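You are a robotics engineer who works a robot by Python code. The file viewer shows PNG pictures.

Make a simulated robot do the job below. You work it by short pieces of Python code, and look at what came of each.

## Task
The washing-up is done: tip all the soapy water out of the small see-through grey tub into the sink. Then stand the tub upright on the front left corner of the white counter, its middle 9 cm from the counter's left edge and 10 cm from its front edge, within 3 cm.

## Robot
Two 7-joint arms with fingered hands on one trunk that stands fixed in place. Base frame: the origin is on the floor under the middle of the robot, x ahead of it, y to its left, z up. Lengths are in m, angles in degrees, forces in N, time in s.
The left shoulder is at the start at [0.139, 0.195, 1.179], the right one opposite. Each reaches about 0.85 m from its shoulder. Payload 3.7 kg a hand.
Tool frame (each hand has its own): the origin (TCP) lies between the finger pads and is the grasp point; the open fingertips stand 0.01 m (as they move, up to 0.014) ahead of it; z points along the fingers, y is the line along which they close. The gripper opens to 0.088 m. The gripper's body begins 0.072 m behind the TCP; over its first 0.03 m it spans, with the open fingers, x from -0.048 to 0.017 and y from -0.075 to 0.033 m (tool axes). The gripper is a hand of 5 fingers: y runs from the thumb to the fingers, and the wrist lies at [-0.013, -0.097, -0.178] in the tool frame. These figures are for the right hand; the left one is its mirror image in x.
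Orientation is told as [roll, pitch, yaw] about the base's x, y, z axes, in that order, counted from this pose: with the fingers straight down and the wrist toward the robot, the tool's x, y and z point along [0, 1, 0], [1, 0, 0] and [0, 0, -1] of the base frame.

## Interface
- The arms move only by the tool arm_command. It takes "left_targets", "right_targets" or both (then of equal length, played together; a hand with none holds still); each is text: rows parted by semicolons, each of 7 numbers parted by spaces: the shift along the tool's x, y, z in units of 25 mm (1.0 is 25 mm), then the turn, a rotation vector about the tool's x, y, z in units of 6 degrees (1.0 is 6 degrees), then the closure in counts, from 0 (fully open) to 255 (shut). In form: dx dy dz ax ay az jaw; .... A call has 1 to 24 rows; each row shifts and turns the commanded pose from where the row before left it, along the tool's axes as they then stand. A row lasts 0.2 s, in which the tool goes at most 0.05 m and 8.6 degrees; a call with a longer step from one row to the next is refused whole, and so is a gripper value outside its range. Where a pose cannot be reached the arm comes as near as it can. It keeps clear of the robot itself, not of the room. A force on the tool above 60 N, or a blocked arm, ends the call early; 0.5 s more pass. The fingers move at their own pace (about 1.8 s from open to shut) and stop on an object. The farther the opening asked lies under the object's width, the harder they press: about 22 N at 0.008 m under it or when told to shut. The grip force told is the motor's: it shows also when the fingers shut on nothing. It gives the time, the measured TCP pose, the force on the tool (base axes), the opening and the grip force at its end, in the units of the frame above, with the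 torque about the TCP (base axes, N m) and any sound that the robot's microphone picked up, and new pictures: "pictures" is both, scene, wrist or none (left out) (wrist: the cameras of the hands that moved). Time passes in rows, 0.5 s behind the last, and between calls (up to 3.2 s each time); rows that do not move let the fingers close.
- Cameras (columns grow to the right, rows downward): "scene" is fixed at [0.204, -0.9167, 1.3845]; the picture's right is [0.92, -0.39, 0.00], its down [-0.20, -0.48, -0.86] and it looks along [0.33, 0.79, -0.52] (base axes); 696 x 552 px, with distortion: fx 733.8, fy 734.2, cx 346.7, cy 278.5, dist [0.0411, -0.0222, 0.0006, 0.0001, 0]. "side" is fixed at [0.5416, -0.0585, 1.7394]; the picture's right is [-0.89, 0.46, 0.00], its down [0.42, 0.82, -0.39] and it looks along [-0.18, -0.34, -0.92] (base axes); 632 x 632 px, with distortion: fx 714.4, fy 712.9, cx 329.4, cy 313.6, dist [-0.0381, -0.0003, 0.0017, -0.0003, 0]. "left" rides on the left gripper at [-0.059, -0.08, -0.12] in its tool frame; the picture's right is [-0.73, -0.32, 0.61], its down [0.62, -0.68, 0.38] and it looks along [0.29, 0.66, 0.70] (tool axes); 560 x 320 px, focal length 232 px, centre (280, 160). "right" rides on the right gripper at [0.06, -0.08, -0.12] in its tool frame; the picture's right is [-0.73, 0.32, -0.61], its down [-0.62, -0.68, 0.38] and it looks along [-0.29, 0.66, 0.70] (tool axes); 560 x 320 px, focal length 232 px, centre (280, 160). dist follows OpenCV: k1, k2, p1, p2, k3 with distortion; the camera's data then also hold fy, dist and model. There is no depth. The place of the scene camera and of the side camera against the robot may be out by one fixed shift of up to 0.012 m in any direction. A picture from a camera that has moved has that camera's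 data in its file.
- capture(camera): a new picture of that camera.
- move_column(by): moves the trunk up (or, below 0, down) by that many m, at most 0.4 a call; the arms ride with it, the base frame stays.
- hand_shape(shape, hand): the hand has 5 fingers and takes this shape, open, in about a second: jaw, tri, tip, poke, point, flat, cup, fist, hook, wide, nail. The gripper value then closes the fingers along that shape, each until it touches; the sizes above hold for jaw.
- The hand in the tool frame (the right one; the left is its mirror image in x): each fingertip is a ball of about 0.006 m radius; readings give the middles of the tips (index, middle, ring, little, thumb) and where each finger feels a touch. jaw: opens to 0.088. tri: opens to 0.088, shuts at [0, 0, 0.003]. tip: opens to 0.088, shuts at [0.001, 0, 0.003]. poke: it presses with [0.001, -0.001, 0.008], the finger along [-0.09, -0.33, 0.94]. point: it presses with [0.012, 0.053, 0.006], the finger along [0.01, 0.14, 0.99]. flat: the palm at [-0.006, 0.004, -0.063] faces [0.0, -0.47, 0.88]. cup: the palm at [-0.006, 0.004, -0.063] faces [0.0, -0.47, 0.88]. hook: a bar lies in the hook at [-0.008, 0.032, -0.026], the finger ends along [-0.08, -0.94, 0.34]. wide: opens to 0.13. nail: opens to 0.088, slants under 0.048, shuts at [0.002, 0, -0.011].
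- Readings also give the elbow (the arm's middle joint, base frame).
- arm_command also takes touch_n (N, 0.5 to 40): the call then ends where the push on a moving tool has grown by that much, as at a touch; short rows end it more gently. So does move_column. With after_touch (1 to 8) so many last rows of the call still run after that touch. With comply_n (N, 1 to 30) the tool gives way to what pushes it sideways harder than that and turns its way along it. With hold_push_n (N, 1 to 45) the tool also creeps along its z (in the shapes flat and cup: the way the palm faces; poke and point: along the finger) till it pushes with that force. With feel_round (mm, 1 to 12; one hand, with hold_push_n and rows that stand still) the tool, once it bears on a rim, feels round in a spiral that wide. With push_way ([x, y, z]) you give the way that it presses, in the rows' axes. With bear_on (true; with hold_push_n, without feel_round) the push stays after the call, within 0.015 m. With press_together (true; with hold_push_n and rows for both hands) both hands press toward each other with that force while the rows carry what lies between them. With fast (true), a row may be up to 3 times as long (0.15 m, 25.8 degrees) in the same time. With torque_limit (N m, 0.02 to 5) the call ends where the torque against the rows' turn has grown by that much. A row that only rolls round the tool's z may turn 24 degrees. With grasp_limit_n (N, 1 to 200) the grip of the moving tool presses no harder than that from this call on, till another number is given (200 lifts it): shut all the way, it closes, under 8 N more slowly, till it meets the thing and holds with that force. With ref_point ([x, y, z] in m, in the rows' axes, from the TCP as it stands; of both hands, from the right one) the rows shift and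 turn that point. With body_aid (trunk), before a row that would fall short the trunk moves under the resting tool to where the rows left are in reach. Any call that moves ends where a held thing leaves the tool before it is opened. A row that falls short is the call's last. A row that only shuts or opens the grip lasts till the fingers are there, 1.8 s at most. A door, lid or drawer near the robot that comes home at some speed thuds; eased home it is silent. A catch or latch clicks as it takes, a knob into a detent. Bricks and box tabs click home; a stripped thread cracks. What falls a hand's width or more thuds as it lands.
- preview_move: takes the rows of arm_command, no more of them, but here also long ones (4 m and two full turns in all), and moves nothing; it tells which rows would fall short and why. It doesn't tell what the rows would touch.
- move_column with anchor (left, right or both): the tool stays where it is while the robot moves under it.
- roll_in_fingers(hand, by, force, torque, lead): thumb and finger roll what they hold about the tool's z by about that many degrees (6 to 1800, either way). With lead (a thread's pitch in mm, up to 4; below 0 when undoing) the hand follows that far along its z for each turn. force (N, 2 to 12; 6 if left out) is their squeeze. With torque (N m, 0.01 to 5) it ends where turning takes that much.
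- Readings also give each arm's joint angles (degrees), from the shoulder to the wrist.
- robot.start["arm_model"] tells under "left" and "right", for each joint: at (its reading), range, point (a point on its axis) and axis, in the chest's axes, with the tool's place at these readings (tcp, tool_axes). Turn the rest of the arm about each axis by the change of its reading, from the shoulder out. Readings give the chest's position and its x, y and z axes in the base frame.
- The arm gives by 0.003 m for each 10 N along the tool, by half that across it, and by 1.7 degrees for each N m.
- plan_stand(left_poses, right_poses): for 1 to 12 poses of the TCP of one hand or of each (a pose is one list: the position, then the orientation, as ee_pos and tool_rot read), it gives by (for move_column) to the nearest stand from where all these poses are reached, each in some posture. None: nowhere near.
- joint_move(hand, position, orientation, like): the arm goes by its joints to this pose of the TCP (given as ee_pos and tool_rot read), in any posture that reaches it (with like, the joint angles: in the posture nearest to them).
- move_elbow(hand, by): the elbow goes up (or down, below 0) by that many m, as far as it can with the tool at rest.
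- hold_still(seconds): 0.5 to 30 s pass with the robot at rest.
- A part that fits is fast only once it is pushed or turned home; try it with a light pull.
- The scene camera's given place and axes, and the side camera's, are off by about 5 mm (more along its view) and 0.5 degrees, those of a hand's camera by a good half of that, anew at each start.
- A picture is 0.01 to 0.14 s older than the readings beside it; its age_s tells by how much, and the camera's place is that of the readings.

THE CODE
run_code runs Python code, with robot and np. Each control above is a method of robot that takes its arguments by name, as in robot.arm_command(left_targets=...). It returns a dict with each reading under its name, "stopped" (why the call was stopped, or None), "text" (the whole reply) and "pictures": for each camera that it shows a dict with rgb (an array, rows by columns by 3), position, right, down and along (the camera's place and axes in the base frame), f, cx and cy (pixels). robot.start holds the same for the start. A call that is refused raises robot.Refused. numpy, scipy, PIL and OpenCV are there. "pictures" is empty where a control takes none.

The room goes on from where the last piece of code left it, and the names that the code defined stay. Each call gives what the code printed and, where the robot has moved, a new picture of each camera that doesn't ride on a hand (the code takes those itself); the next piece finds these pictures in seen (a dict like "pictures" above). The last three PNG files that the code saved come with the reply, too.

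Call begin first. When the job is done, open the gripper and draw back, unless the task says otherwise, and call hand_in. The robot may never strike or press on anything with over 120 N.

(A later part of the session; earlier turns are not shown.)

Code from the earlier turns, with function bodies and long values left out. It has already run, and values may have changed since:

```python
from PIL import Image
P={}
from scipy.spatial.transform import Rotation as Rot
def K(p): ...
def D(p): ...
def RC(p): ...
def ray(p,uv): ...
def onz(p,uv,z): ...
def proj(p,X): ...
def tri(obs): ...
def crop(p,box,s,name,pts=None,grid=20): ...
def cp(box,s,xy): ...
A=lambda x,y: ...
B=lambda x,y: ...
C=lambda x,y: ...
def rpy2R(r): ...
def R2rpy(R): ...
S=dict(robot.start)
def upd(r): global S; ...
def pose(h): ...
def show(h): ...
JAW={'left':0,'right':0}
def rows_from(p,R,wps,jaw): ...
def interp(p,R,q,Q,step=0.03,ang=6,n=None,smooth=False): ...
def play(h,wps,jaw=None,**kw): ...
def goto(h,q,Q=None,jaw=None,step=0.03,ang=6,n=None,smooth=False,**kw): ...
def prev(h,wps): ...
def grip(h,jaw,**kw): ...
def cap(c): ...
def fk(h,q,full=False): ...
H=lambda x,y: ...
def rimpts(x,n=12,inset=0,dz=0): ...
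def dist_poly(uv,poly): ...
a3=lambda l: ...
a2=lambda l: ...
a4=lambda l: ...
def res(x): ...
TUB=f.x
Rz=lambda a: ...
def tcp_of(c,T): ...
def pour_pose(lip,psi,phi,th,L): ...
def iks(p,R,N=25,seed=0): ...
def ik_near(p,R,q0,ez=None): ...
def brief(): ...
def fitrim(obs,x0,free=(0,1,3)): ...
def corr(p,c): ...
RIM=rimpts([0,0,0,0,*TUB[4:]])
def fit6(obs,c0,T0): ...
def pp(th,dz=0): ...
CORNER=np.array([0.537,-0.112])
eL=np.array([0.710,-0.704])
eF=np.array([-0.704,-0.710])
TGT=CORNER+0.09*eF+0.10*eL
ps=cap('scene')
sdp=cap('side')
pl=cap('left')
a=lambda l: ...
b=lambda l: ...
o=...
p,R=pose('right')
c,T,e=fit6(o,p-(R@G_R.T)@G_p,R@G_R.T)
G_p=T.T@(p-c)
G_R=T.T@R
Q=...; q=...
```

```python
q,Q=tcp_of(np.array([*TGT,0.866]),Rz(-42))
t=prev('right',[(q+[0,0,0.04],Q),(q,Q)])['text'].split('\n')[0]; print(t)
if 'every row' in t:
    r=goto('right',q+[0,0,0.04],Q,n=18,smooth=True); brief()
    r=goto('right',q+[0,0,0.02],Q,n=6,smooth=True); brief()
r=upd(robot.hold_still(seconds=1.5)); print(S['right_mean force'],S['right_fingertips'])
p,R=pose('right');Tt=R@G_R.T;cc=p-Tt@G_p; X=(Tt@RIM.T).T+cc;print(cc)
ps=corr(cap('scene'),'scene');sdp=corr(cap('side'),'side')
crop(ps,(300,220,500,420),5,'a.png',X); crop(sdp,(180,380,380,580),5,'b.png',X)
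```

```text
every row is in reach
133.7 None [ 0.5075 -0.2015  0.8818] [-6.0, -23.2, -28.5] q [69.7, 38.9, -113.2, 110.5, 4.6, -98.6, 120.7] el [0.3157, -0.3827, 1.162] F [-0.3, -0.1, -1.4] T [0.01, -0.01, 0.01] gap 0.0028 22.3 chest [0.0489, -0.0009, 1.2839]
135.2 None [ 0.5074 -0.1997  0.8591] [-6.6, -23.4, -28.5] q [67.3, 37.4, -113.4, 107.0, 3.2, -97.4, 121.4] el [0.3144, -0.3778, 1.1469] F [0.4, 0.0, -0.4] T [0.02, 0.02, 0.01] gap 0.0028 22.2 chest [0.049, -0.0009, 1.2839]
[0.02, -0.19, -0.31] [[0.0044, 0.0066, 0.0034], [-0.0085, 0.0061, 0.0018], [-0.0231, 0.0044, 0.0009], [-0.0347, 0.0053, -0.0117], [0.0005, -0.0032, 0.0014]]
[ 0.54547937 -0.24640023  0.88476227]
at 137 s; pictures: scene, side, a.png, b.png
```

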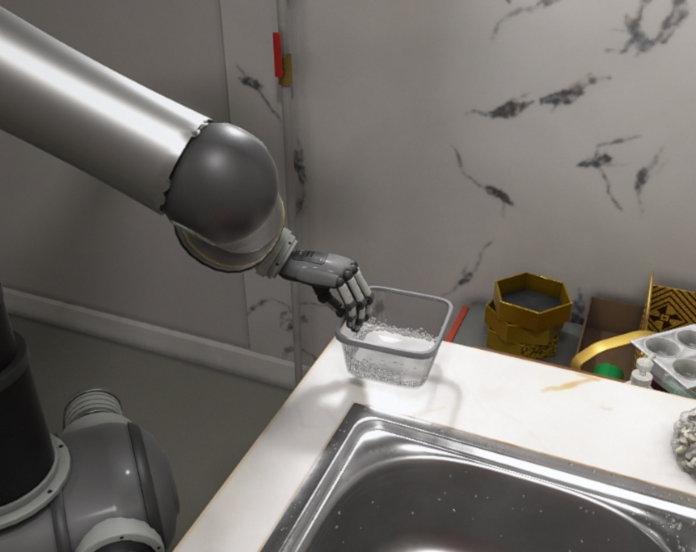

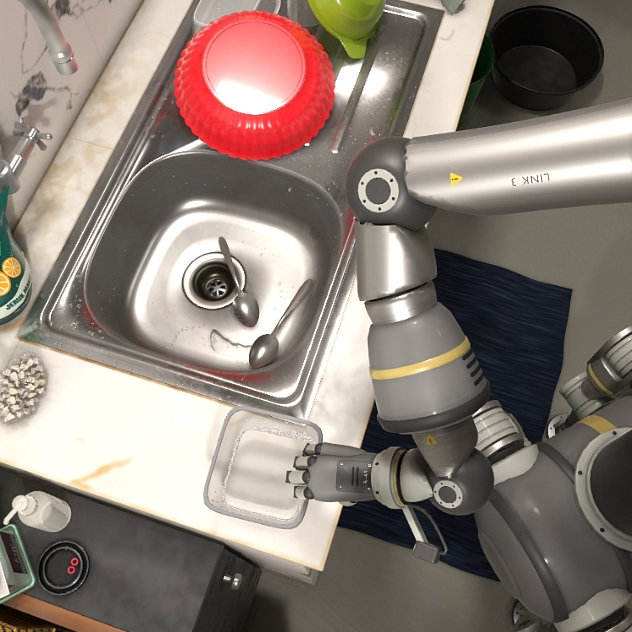

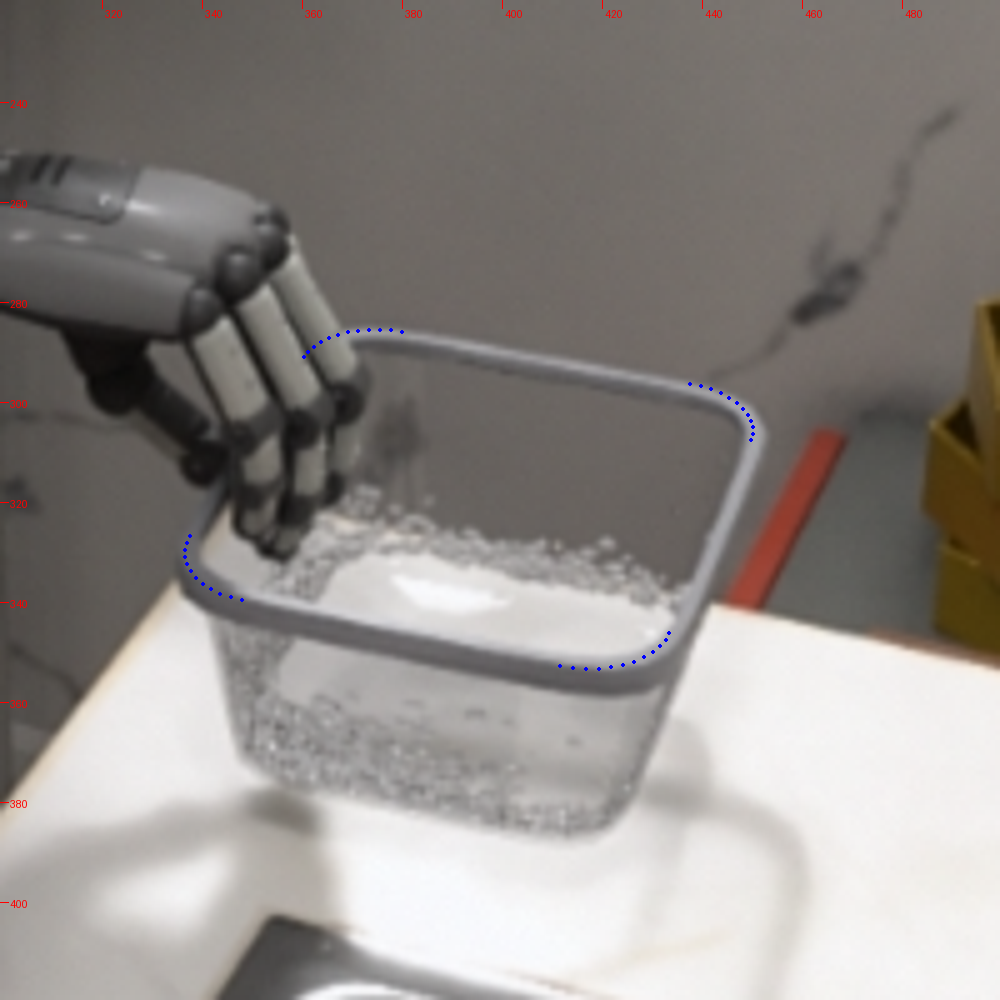

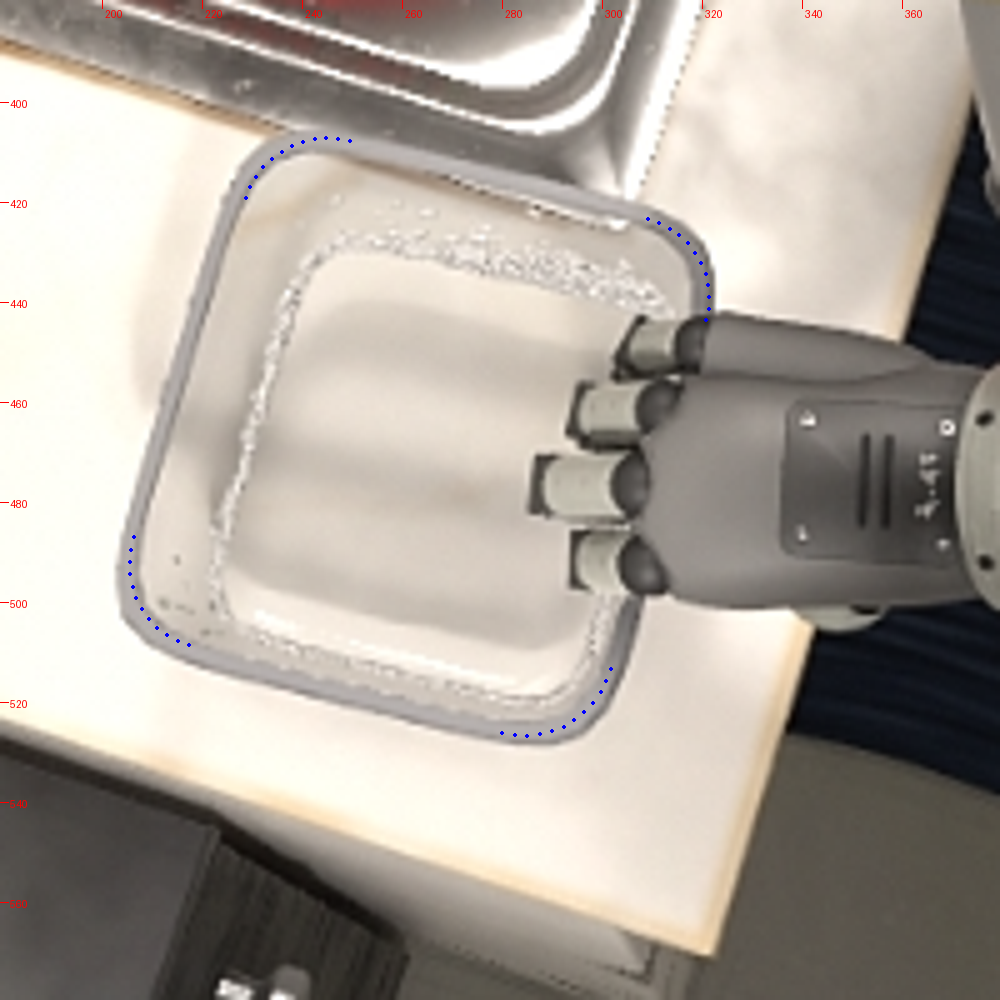

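```python
p,R=pose('right')
r=goto('right',p-[0,0,0.023],n=16,touch_n=2.5); brief()
r=upd(robot.hold_still(seconds=1.5)); print(S['right_mean force'],S['right_ee_pos'])
p,R=pose('right');Tt=R@G_R.T;cc=p-Tt@G_p; X=(Tt@RIM.T).T+cc;print(cc)
ps=corr(cap('scene'),'scene'); crop(ps,(300,220,500,420),5,'a.png',X)
```

```text
STOPPED stopped in row 16 (right hand): the force on the tool changed by as much as was asked; the commanded pose now lies on the row's line, as far along as the tool got
140.3 stopped in row 16 (right hand): the force on the tool changed by as much as was asked; the commanded pose now lies on the row's line, as far along as the tool got [ 0.5044 -0.1996  0.8432] [-6.5, -23.4, -28.5] q [65.9, 35.9, -114.6, 104.0, 2.5, -96.1, 123.2] el [0.3138, -0.3689, 1.1341] F [0.5, -0.5, 0.3] T [0.0, 0.0, -0.02] gap 0.0027 21.7 chest [0.0489, -0.0012, 1.2849]
[0.06, 0.01, 0.93] [0.5043, -0.1997, 0.8432]
[ 0.54236649 -0.24649061  0.86879905]
at 142 s; pictures: scene, side, a.png
```

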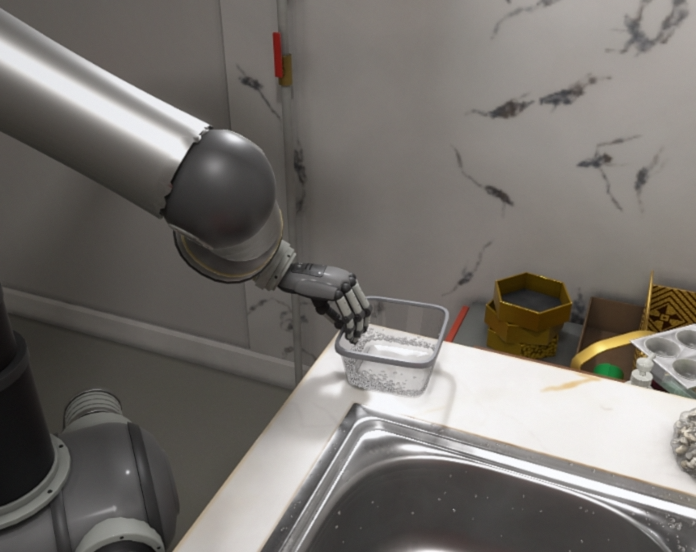

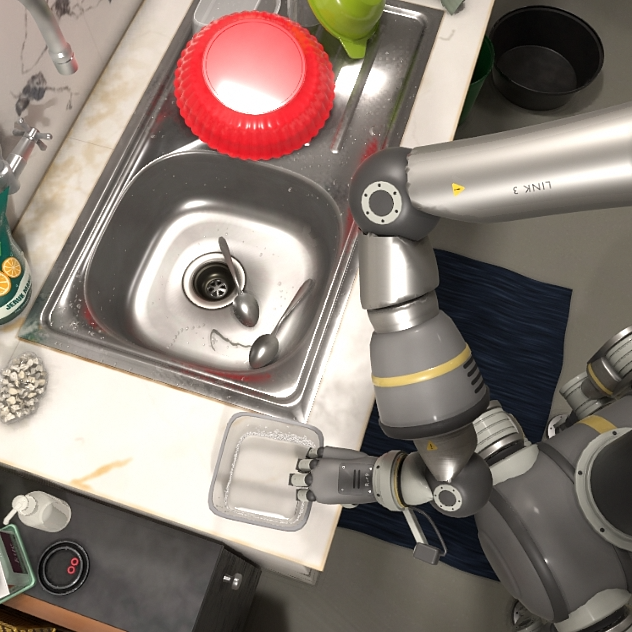

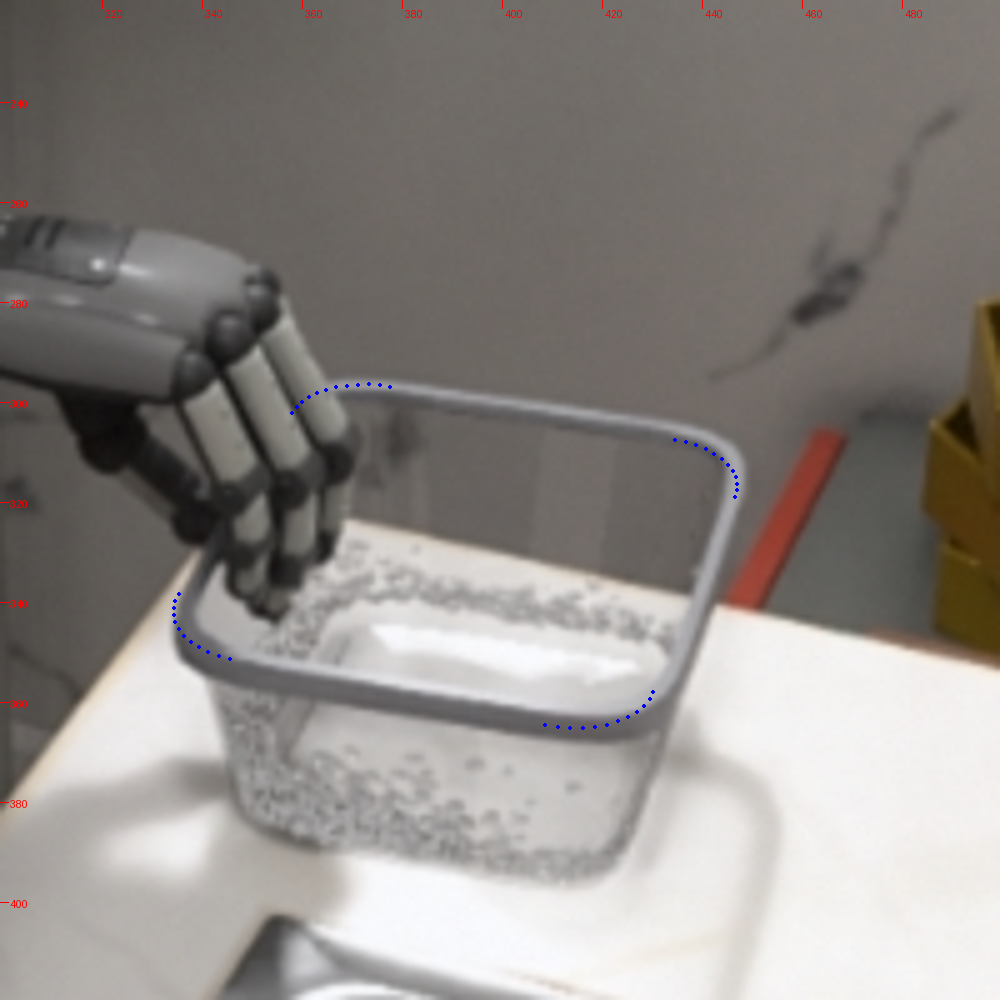

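```python
rows='; '.join(f'0 0 0 0 0 0 {j}' for j in (235,220,200,170,140,110,90,90,90))
r=upd(robot.arm_command(right_targets=rows)); JAW['right']=90; brief(); print(r.get('right_touch'),S['right_fingertips'])
p,R=pose('right')
r=goto('right',p+[-0.01,0.008,0.075],n=12,touch_n=3); brief()
pr=cap('right'); Image.fromarray(pr['rgb']).resize((1120,640),Image.LANCZOS).save('a.png')
```

```text
146.1 None [ 0.5044 -0.1996  0.8429] [-6.6, -23.4, -28.5] q [65.8, 35.8, -114.6, 104.0, 2.5, -96.1, 123.2] el [0.3138, -0.3689, 1.1341] F [0.3, 0.0, -0.5] T [0.01, 0.01, -0.01] gap 0.0575 0.0 chest [0.049, -0.0013, 1.2849]
None [[0.0052, 0.0343, 0.0043], [-0.0102, 0.0348, 0.0032], [-0.0219, 0.0352, -0.0003], [-0.0366, 0.0338, -0.0106], [0.0007, -0.0346, 0.0031]]
149.6 None [ 0.4951 -0.1899  0.9177] [-6.6, -23.4, -28.5] q [71.5, 39.6, -111.1, 116.8, 6.6, -104.1, 118.1] el [0.318, -0.3852, 1.1701] F [0.4, 0.1, 0.1] T [0.02, 0.03, 0.0] gap 0.0575 0.1 chest [0.0489, -0.0012, 1.2852]
at 150 s; pictures: scene, side, a.png
```

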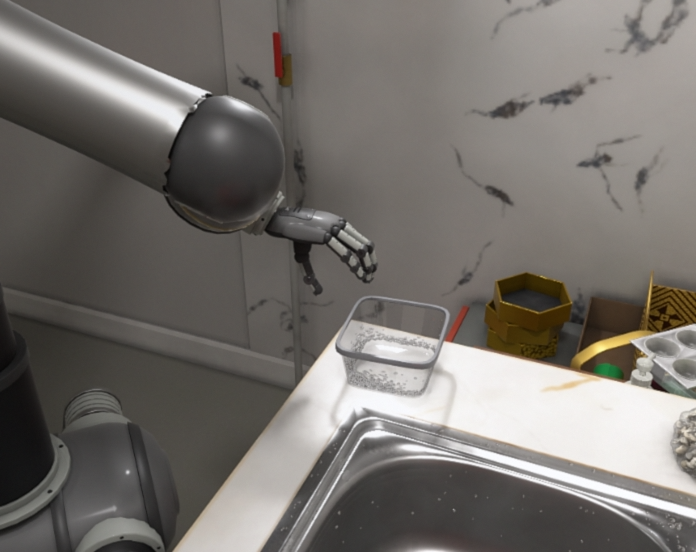

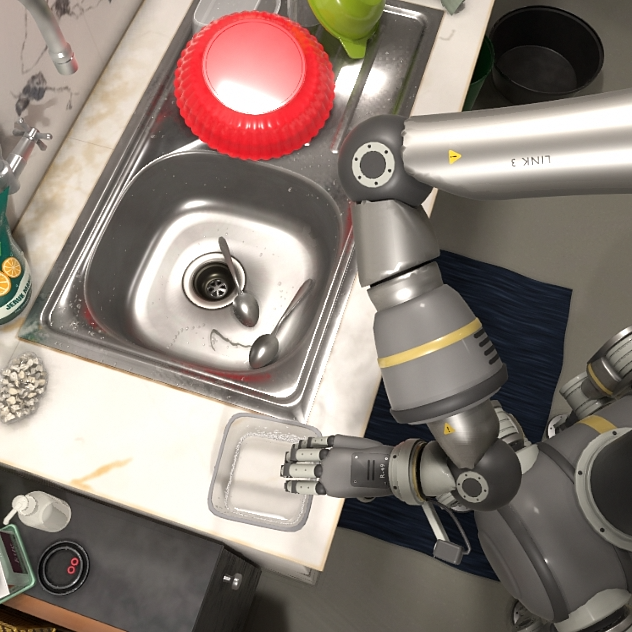

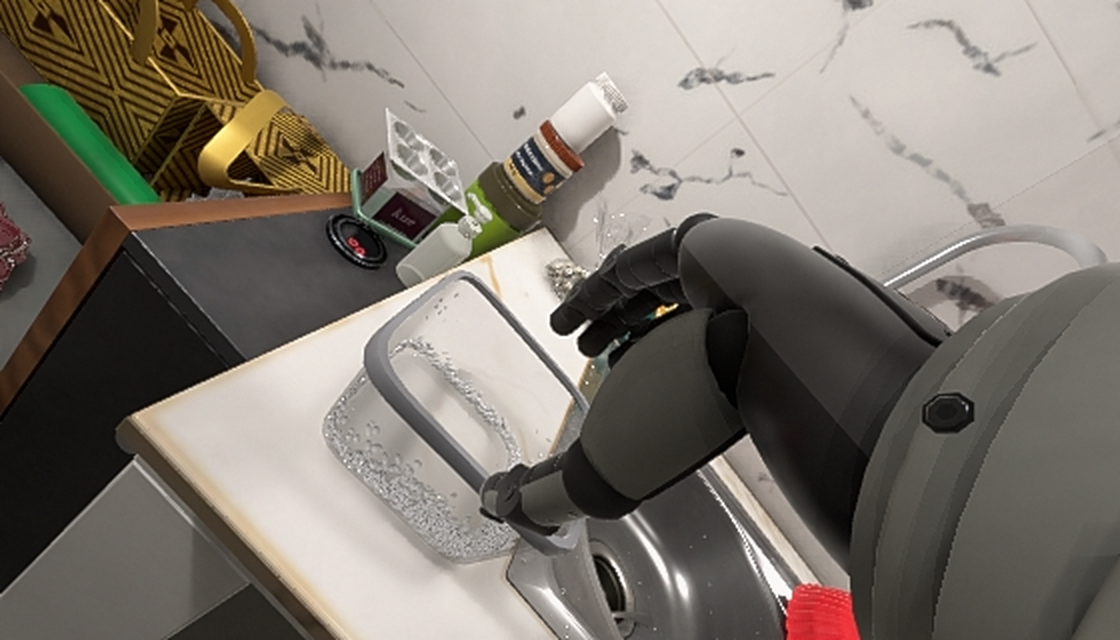

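```python
p,R=pose('right')
w=[(np.array([0.49,-0.26,0.98]),rpy2R([0,-10,-20])),(np.array([0.41,-0.45,1.06]),rpy2R([0,0,-5]))]
t=prev('right',w)['text'].split('\n')[0]; print(t)
if 'every row' in t:
    r=goto('right',*w[0],jaw=0,step=0.012,ang=3); brief()
    r=goto('right',*w[1],step=0.02,ang=3); brief()
r=upd(robot.hold_still(seconds=3))
ps=cap('scene');sdp=cap('side');pr=cap('right')
crop(ps,(300,250,500,430),5,'a.png'); crop(sdp,(180,390,380,590),5,'b.png'); crop(pr,(0,0,200,170),5,'c.png')
```

```text
every row is in reach
151.7 None [ 0.4894 -0.2615  0.98  ] [-0.2, -10.0, -20.0] q [82.9, 65.3, -107.5, 128.6, 19.9, -76.1, 101.5] el [0.2282, -0.4857, 1.2428] F [-0.1, -0.7, -0.4] T [-0.03, -0.01, 0.01] gap 0.0828 0.1 chest [0.0492, -0.0011, 1.2851]
154.4 None [ 0.4091 -0.4478  1.0586] [0.2, -0.4, -5.3] q [93.0, 104.8, -97.9, 123.9, 65.9, -49.4, 33.2] el [0.0139, -0.5259, 1.2765] F [0.3, -0.9, -0.2] T [0.03, 0.0, 0.0] gap 0.0828 0.1 chest [0.0496, 0.0001, 1.2827]
at 157 s; pictures: scene, side, a.png, b.png, c.png
```

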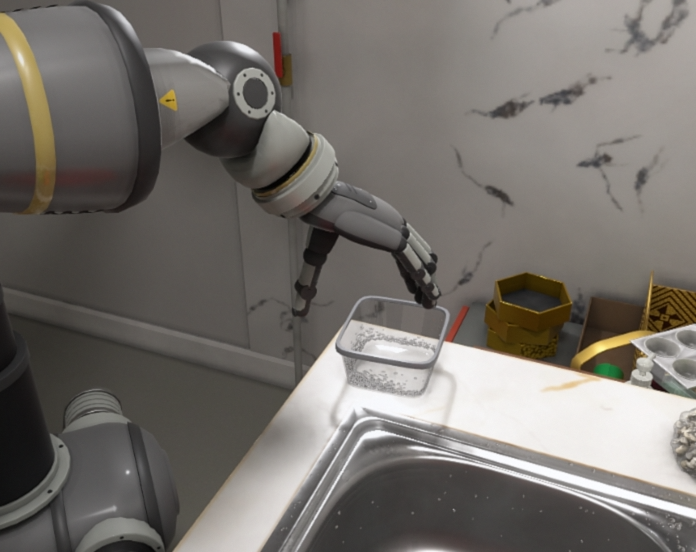

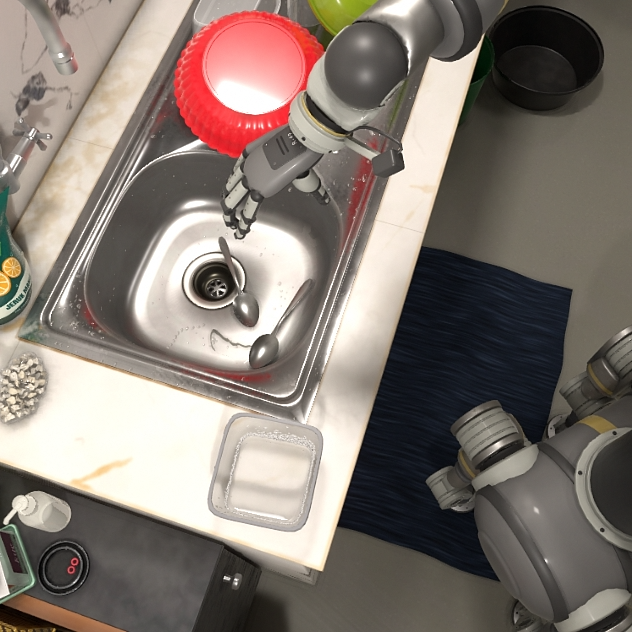

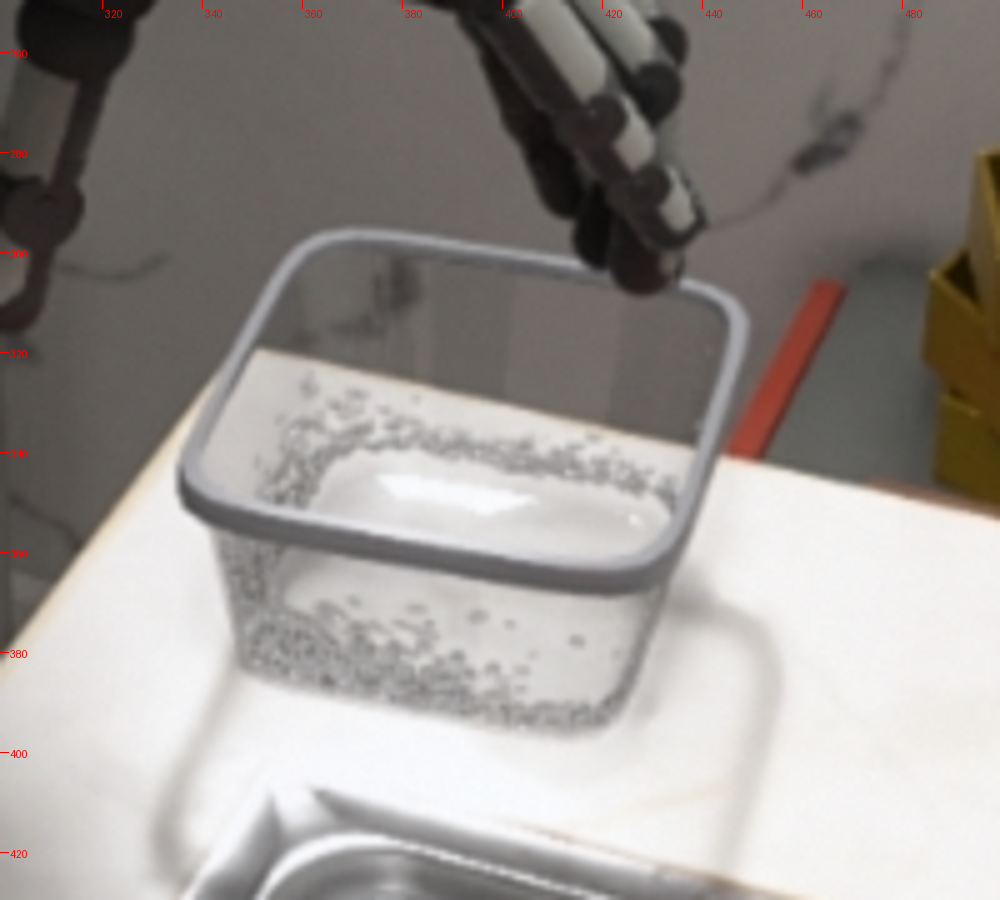

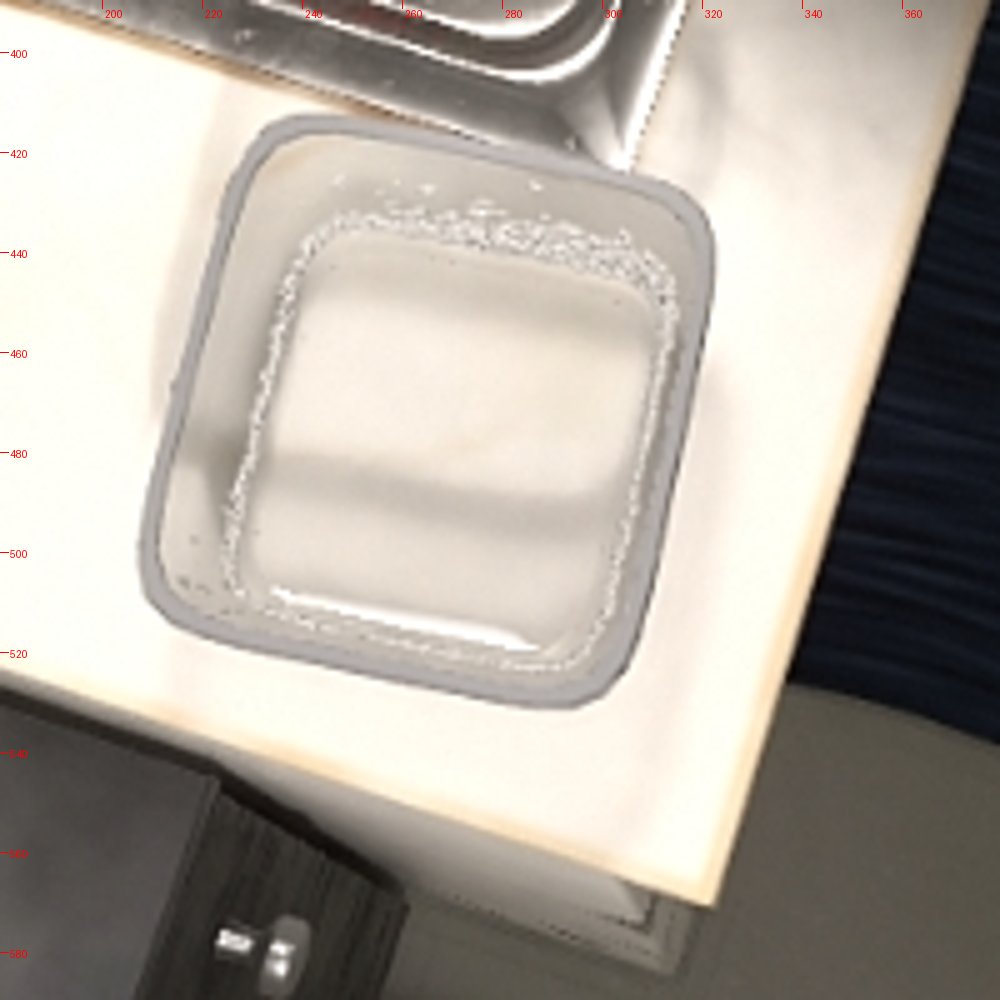

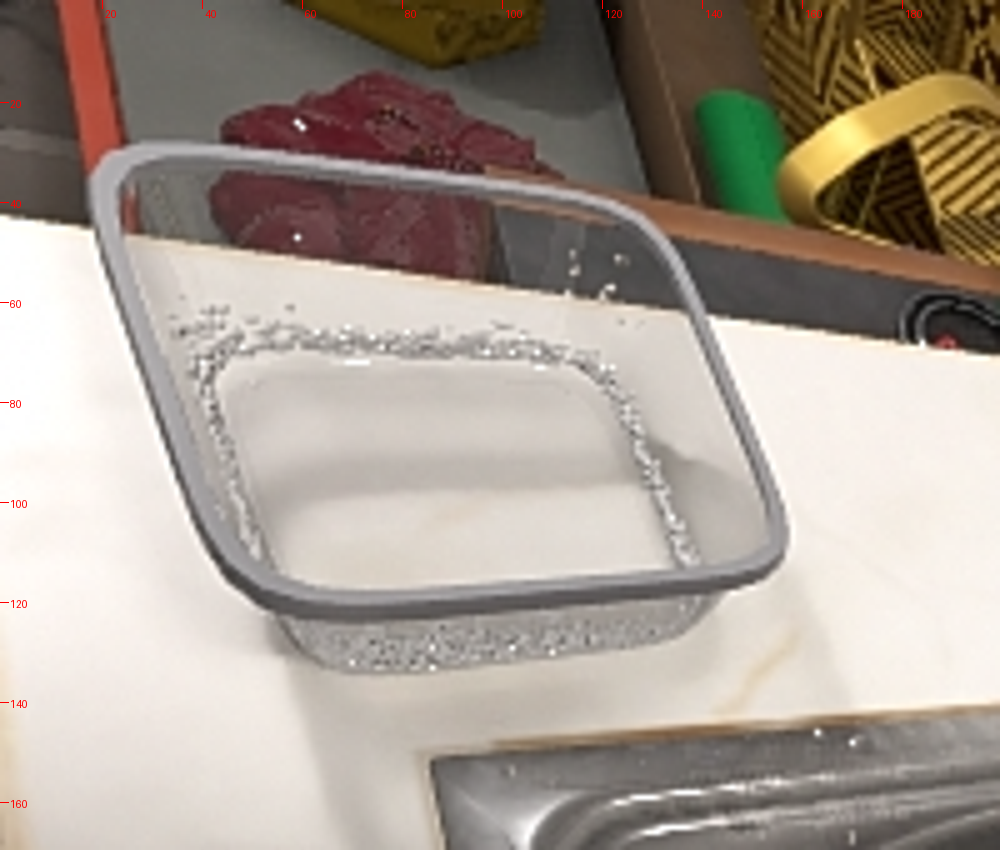

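```python
a=lambda l:[cp((300,250),5,q) for q in l]; b=lambda l:[cp((180,390),5,q) for q in l]; c_=lambda l:[cp((0,0),5,q) for q in l]
O={'scene':(corr(ps,'scene'),a([(315,248),(380,236),(520,258),(700,288),(738,325),(715,420),(680,530),(620,575),(450,552),(280,520),(200,492),(195,450),(250,340)])),
'side':(corr(sdp,'side'),b([(262,142),(330,124),(480,152),(650,190),(700,230),(692,340),(660,520),(625,655),(560,696),(400,668),(220,630),(155,580),(170,450),(215,260)])),
'right':(pr,c_([(108,175),(170,154),(350,170),(560,198),(650,232),(710,350),(778,520),(745,572),(550,592),(330,603),(245,575),(180,450),(125,290)]))}
x0=TUB.copy();x0[:2]=TGT;x0[3]=-42
for k,o in O.items():
    x,e=fitrim([o],x0);d=x[:2]-CORNER;print(k,x[:4].round(4),round(e,2),'from left edge',(d@eF).round(4),'from front edge',(d@eL).round(4))
c,T,e=fit6(list(O.values()),x0[:3],Rz(-40));print(c,Rot.from_matrix(T).as_euler('xyz',degrees=True),e)
print('corner by side cam',onz(corr(sdp,'side'),b([(715,905)])[0],0.803))
Image.fromarray(np.hstack([P['side']['rgb'],sdp['rgb']])).save('a.png')
```

```text
scene [  0.5465  -0.2441   0.8661 -39.2133] 0.25 from left edge 0.0871 from front edge 0.0997
side [  0.5462  -0.2442   0.8661 -38.0935] 0.65 from left edge 0.0874 from front edge 0.0996
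right [  0.5472  -0.2419   0.8661 -39.1361] 0.37 from left edge 0.0851 from front edge 0.0987
[ 0.54620425 -0.24366017  0.86719414] [  0.68334249  -0.37447421 -38.61139597] 0.7261157326007858
corner by side cam [ 0.53653398 -0.11237164  0.803     ]
at 157 s; pictures: a.png
```

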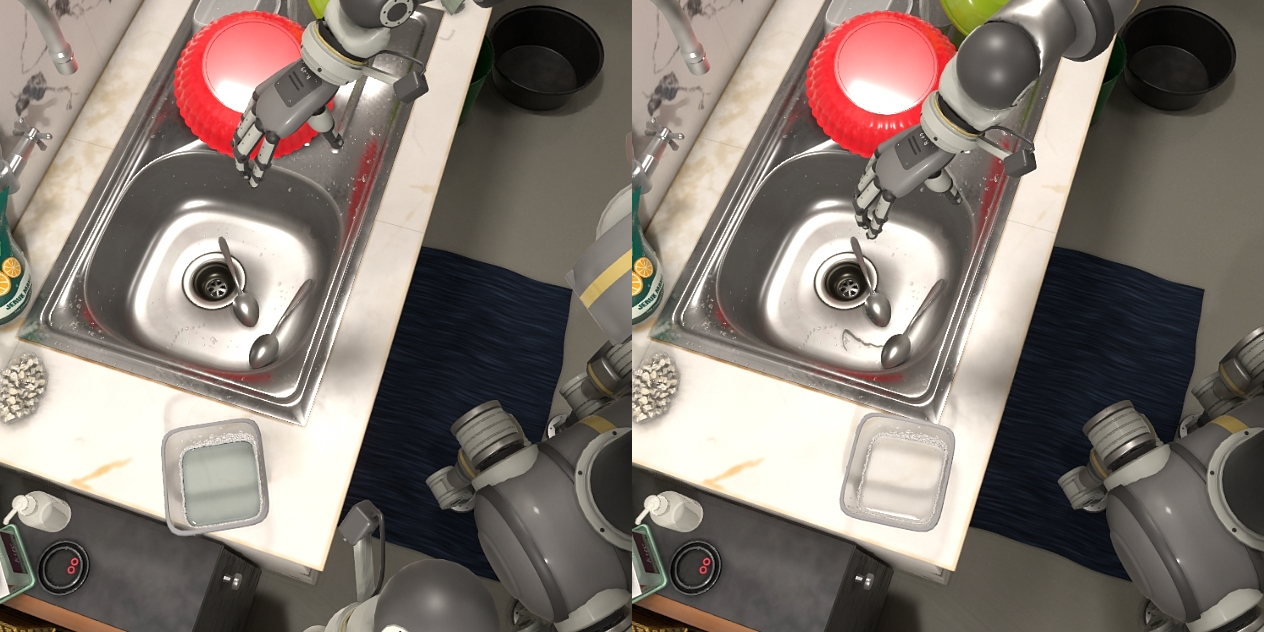

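Request:
hand_in()

```text
Handed in.
```

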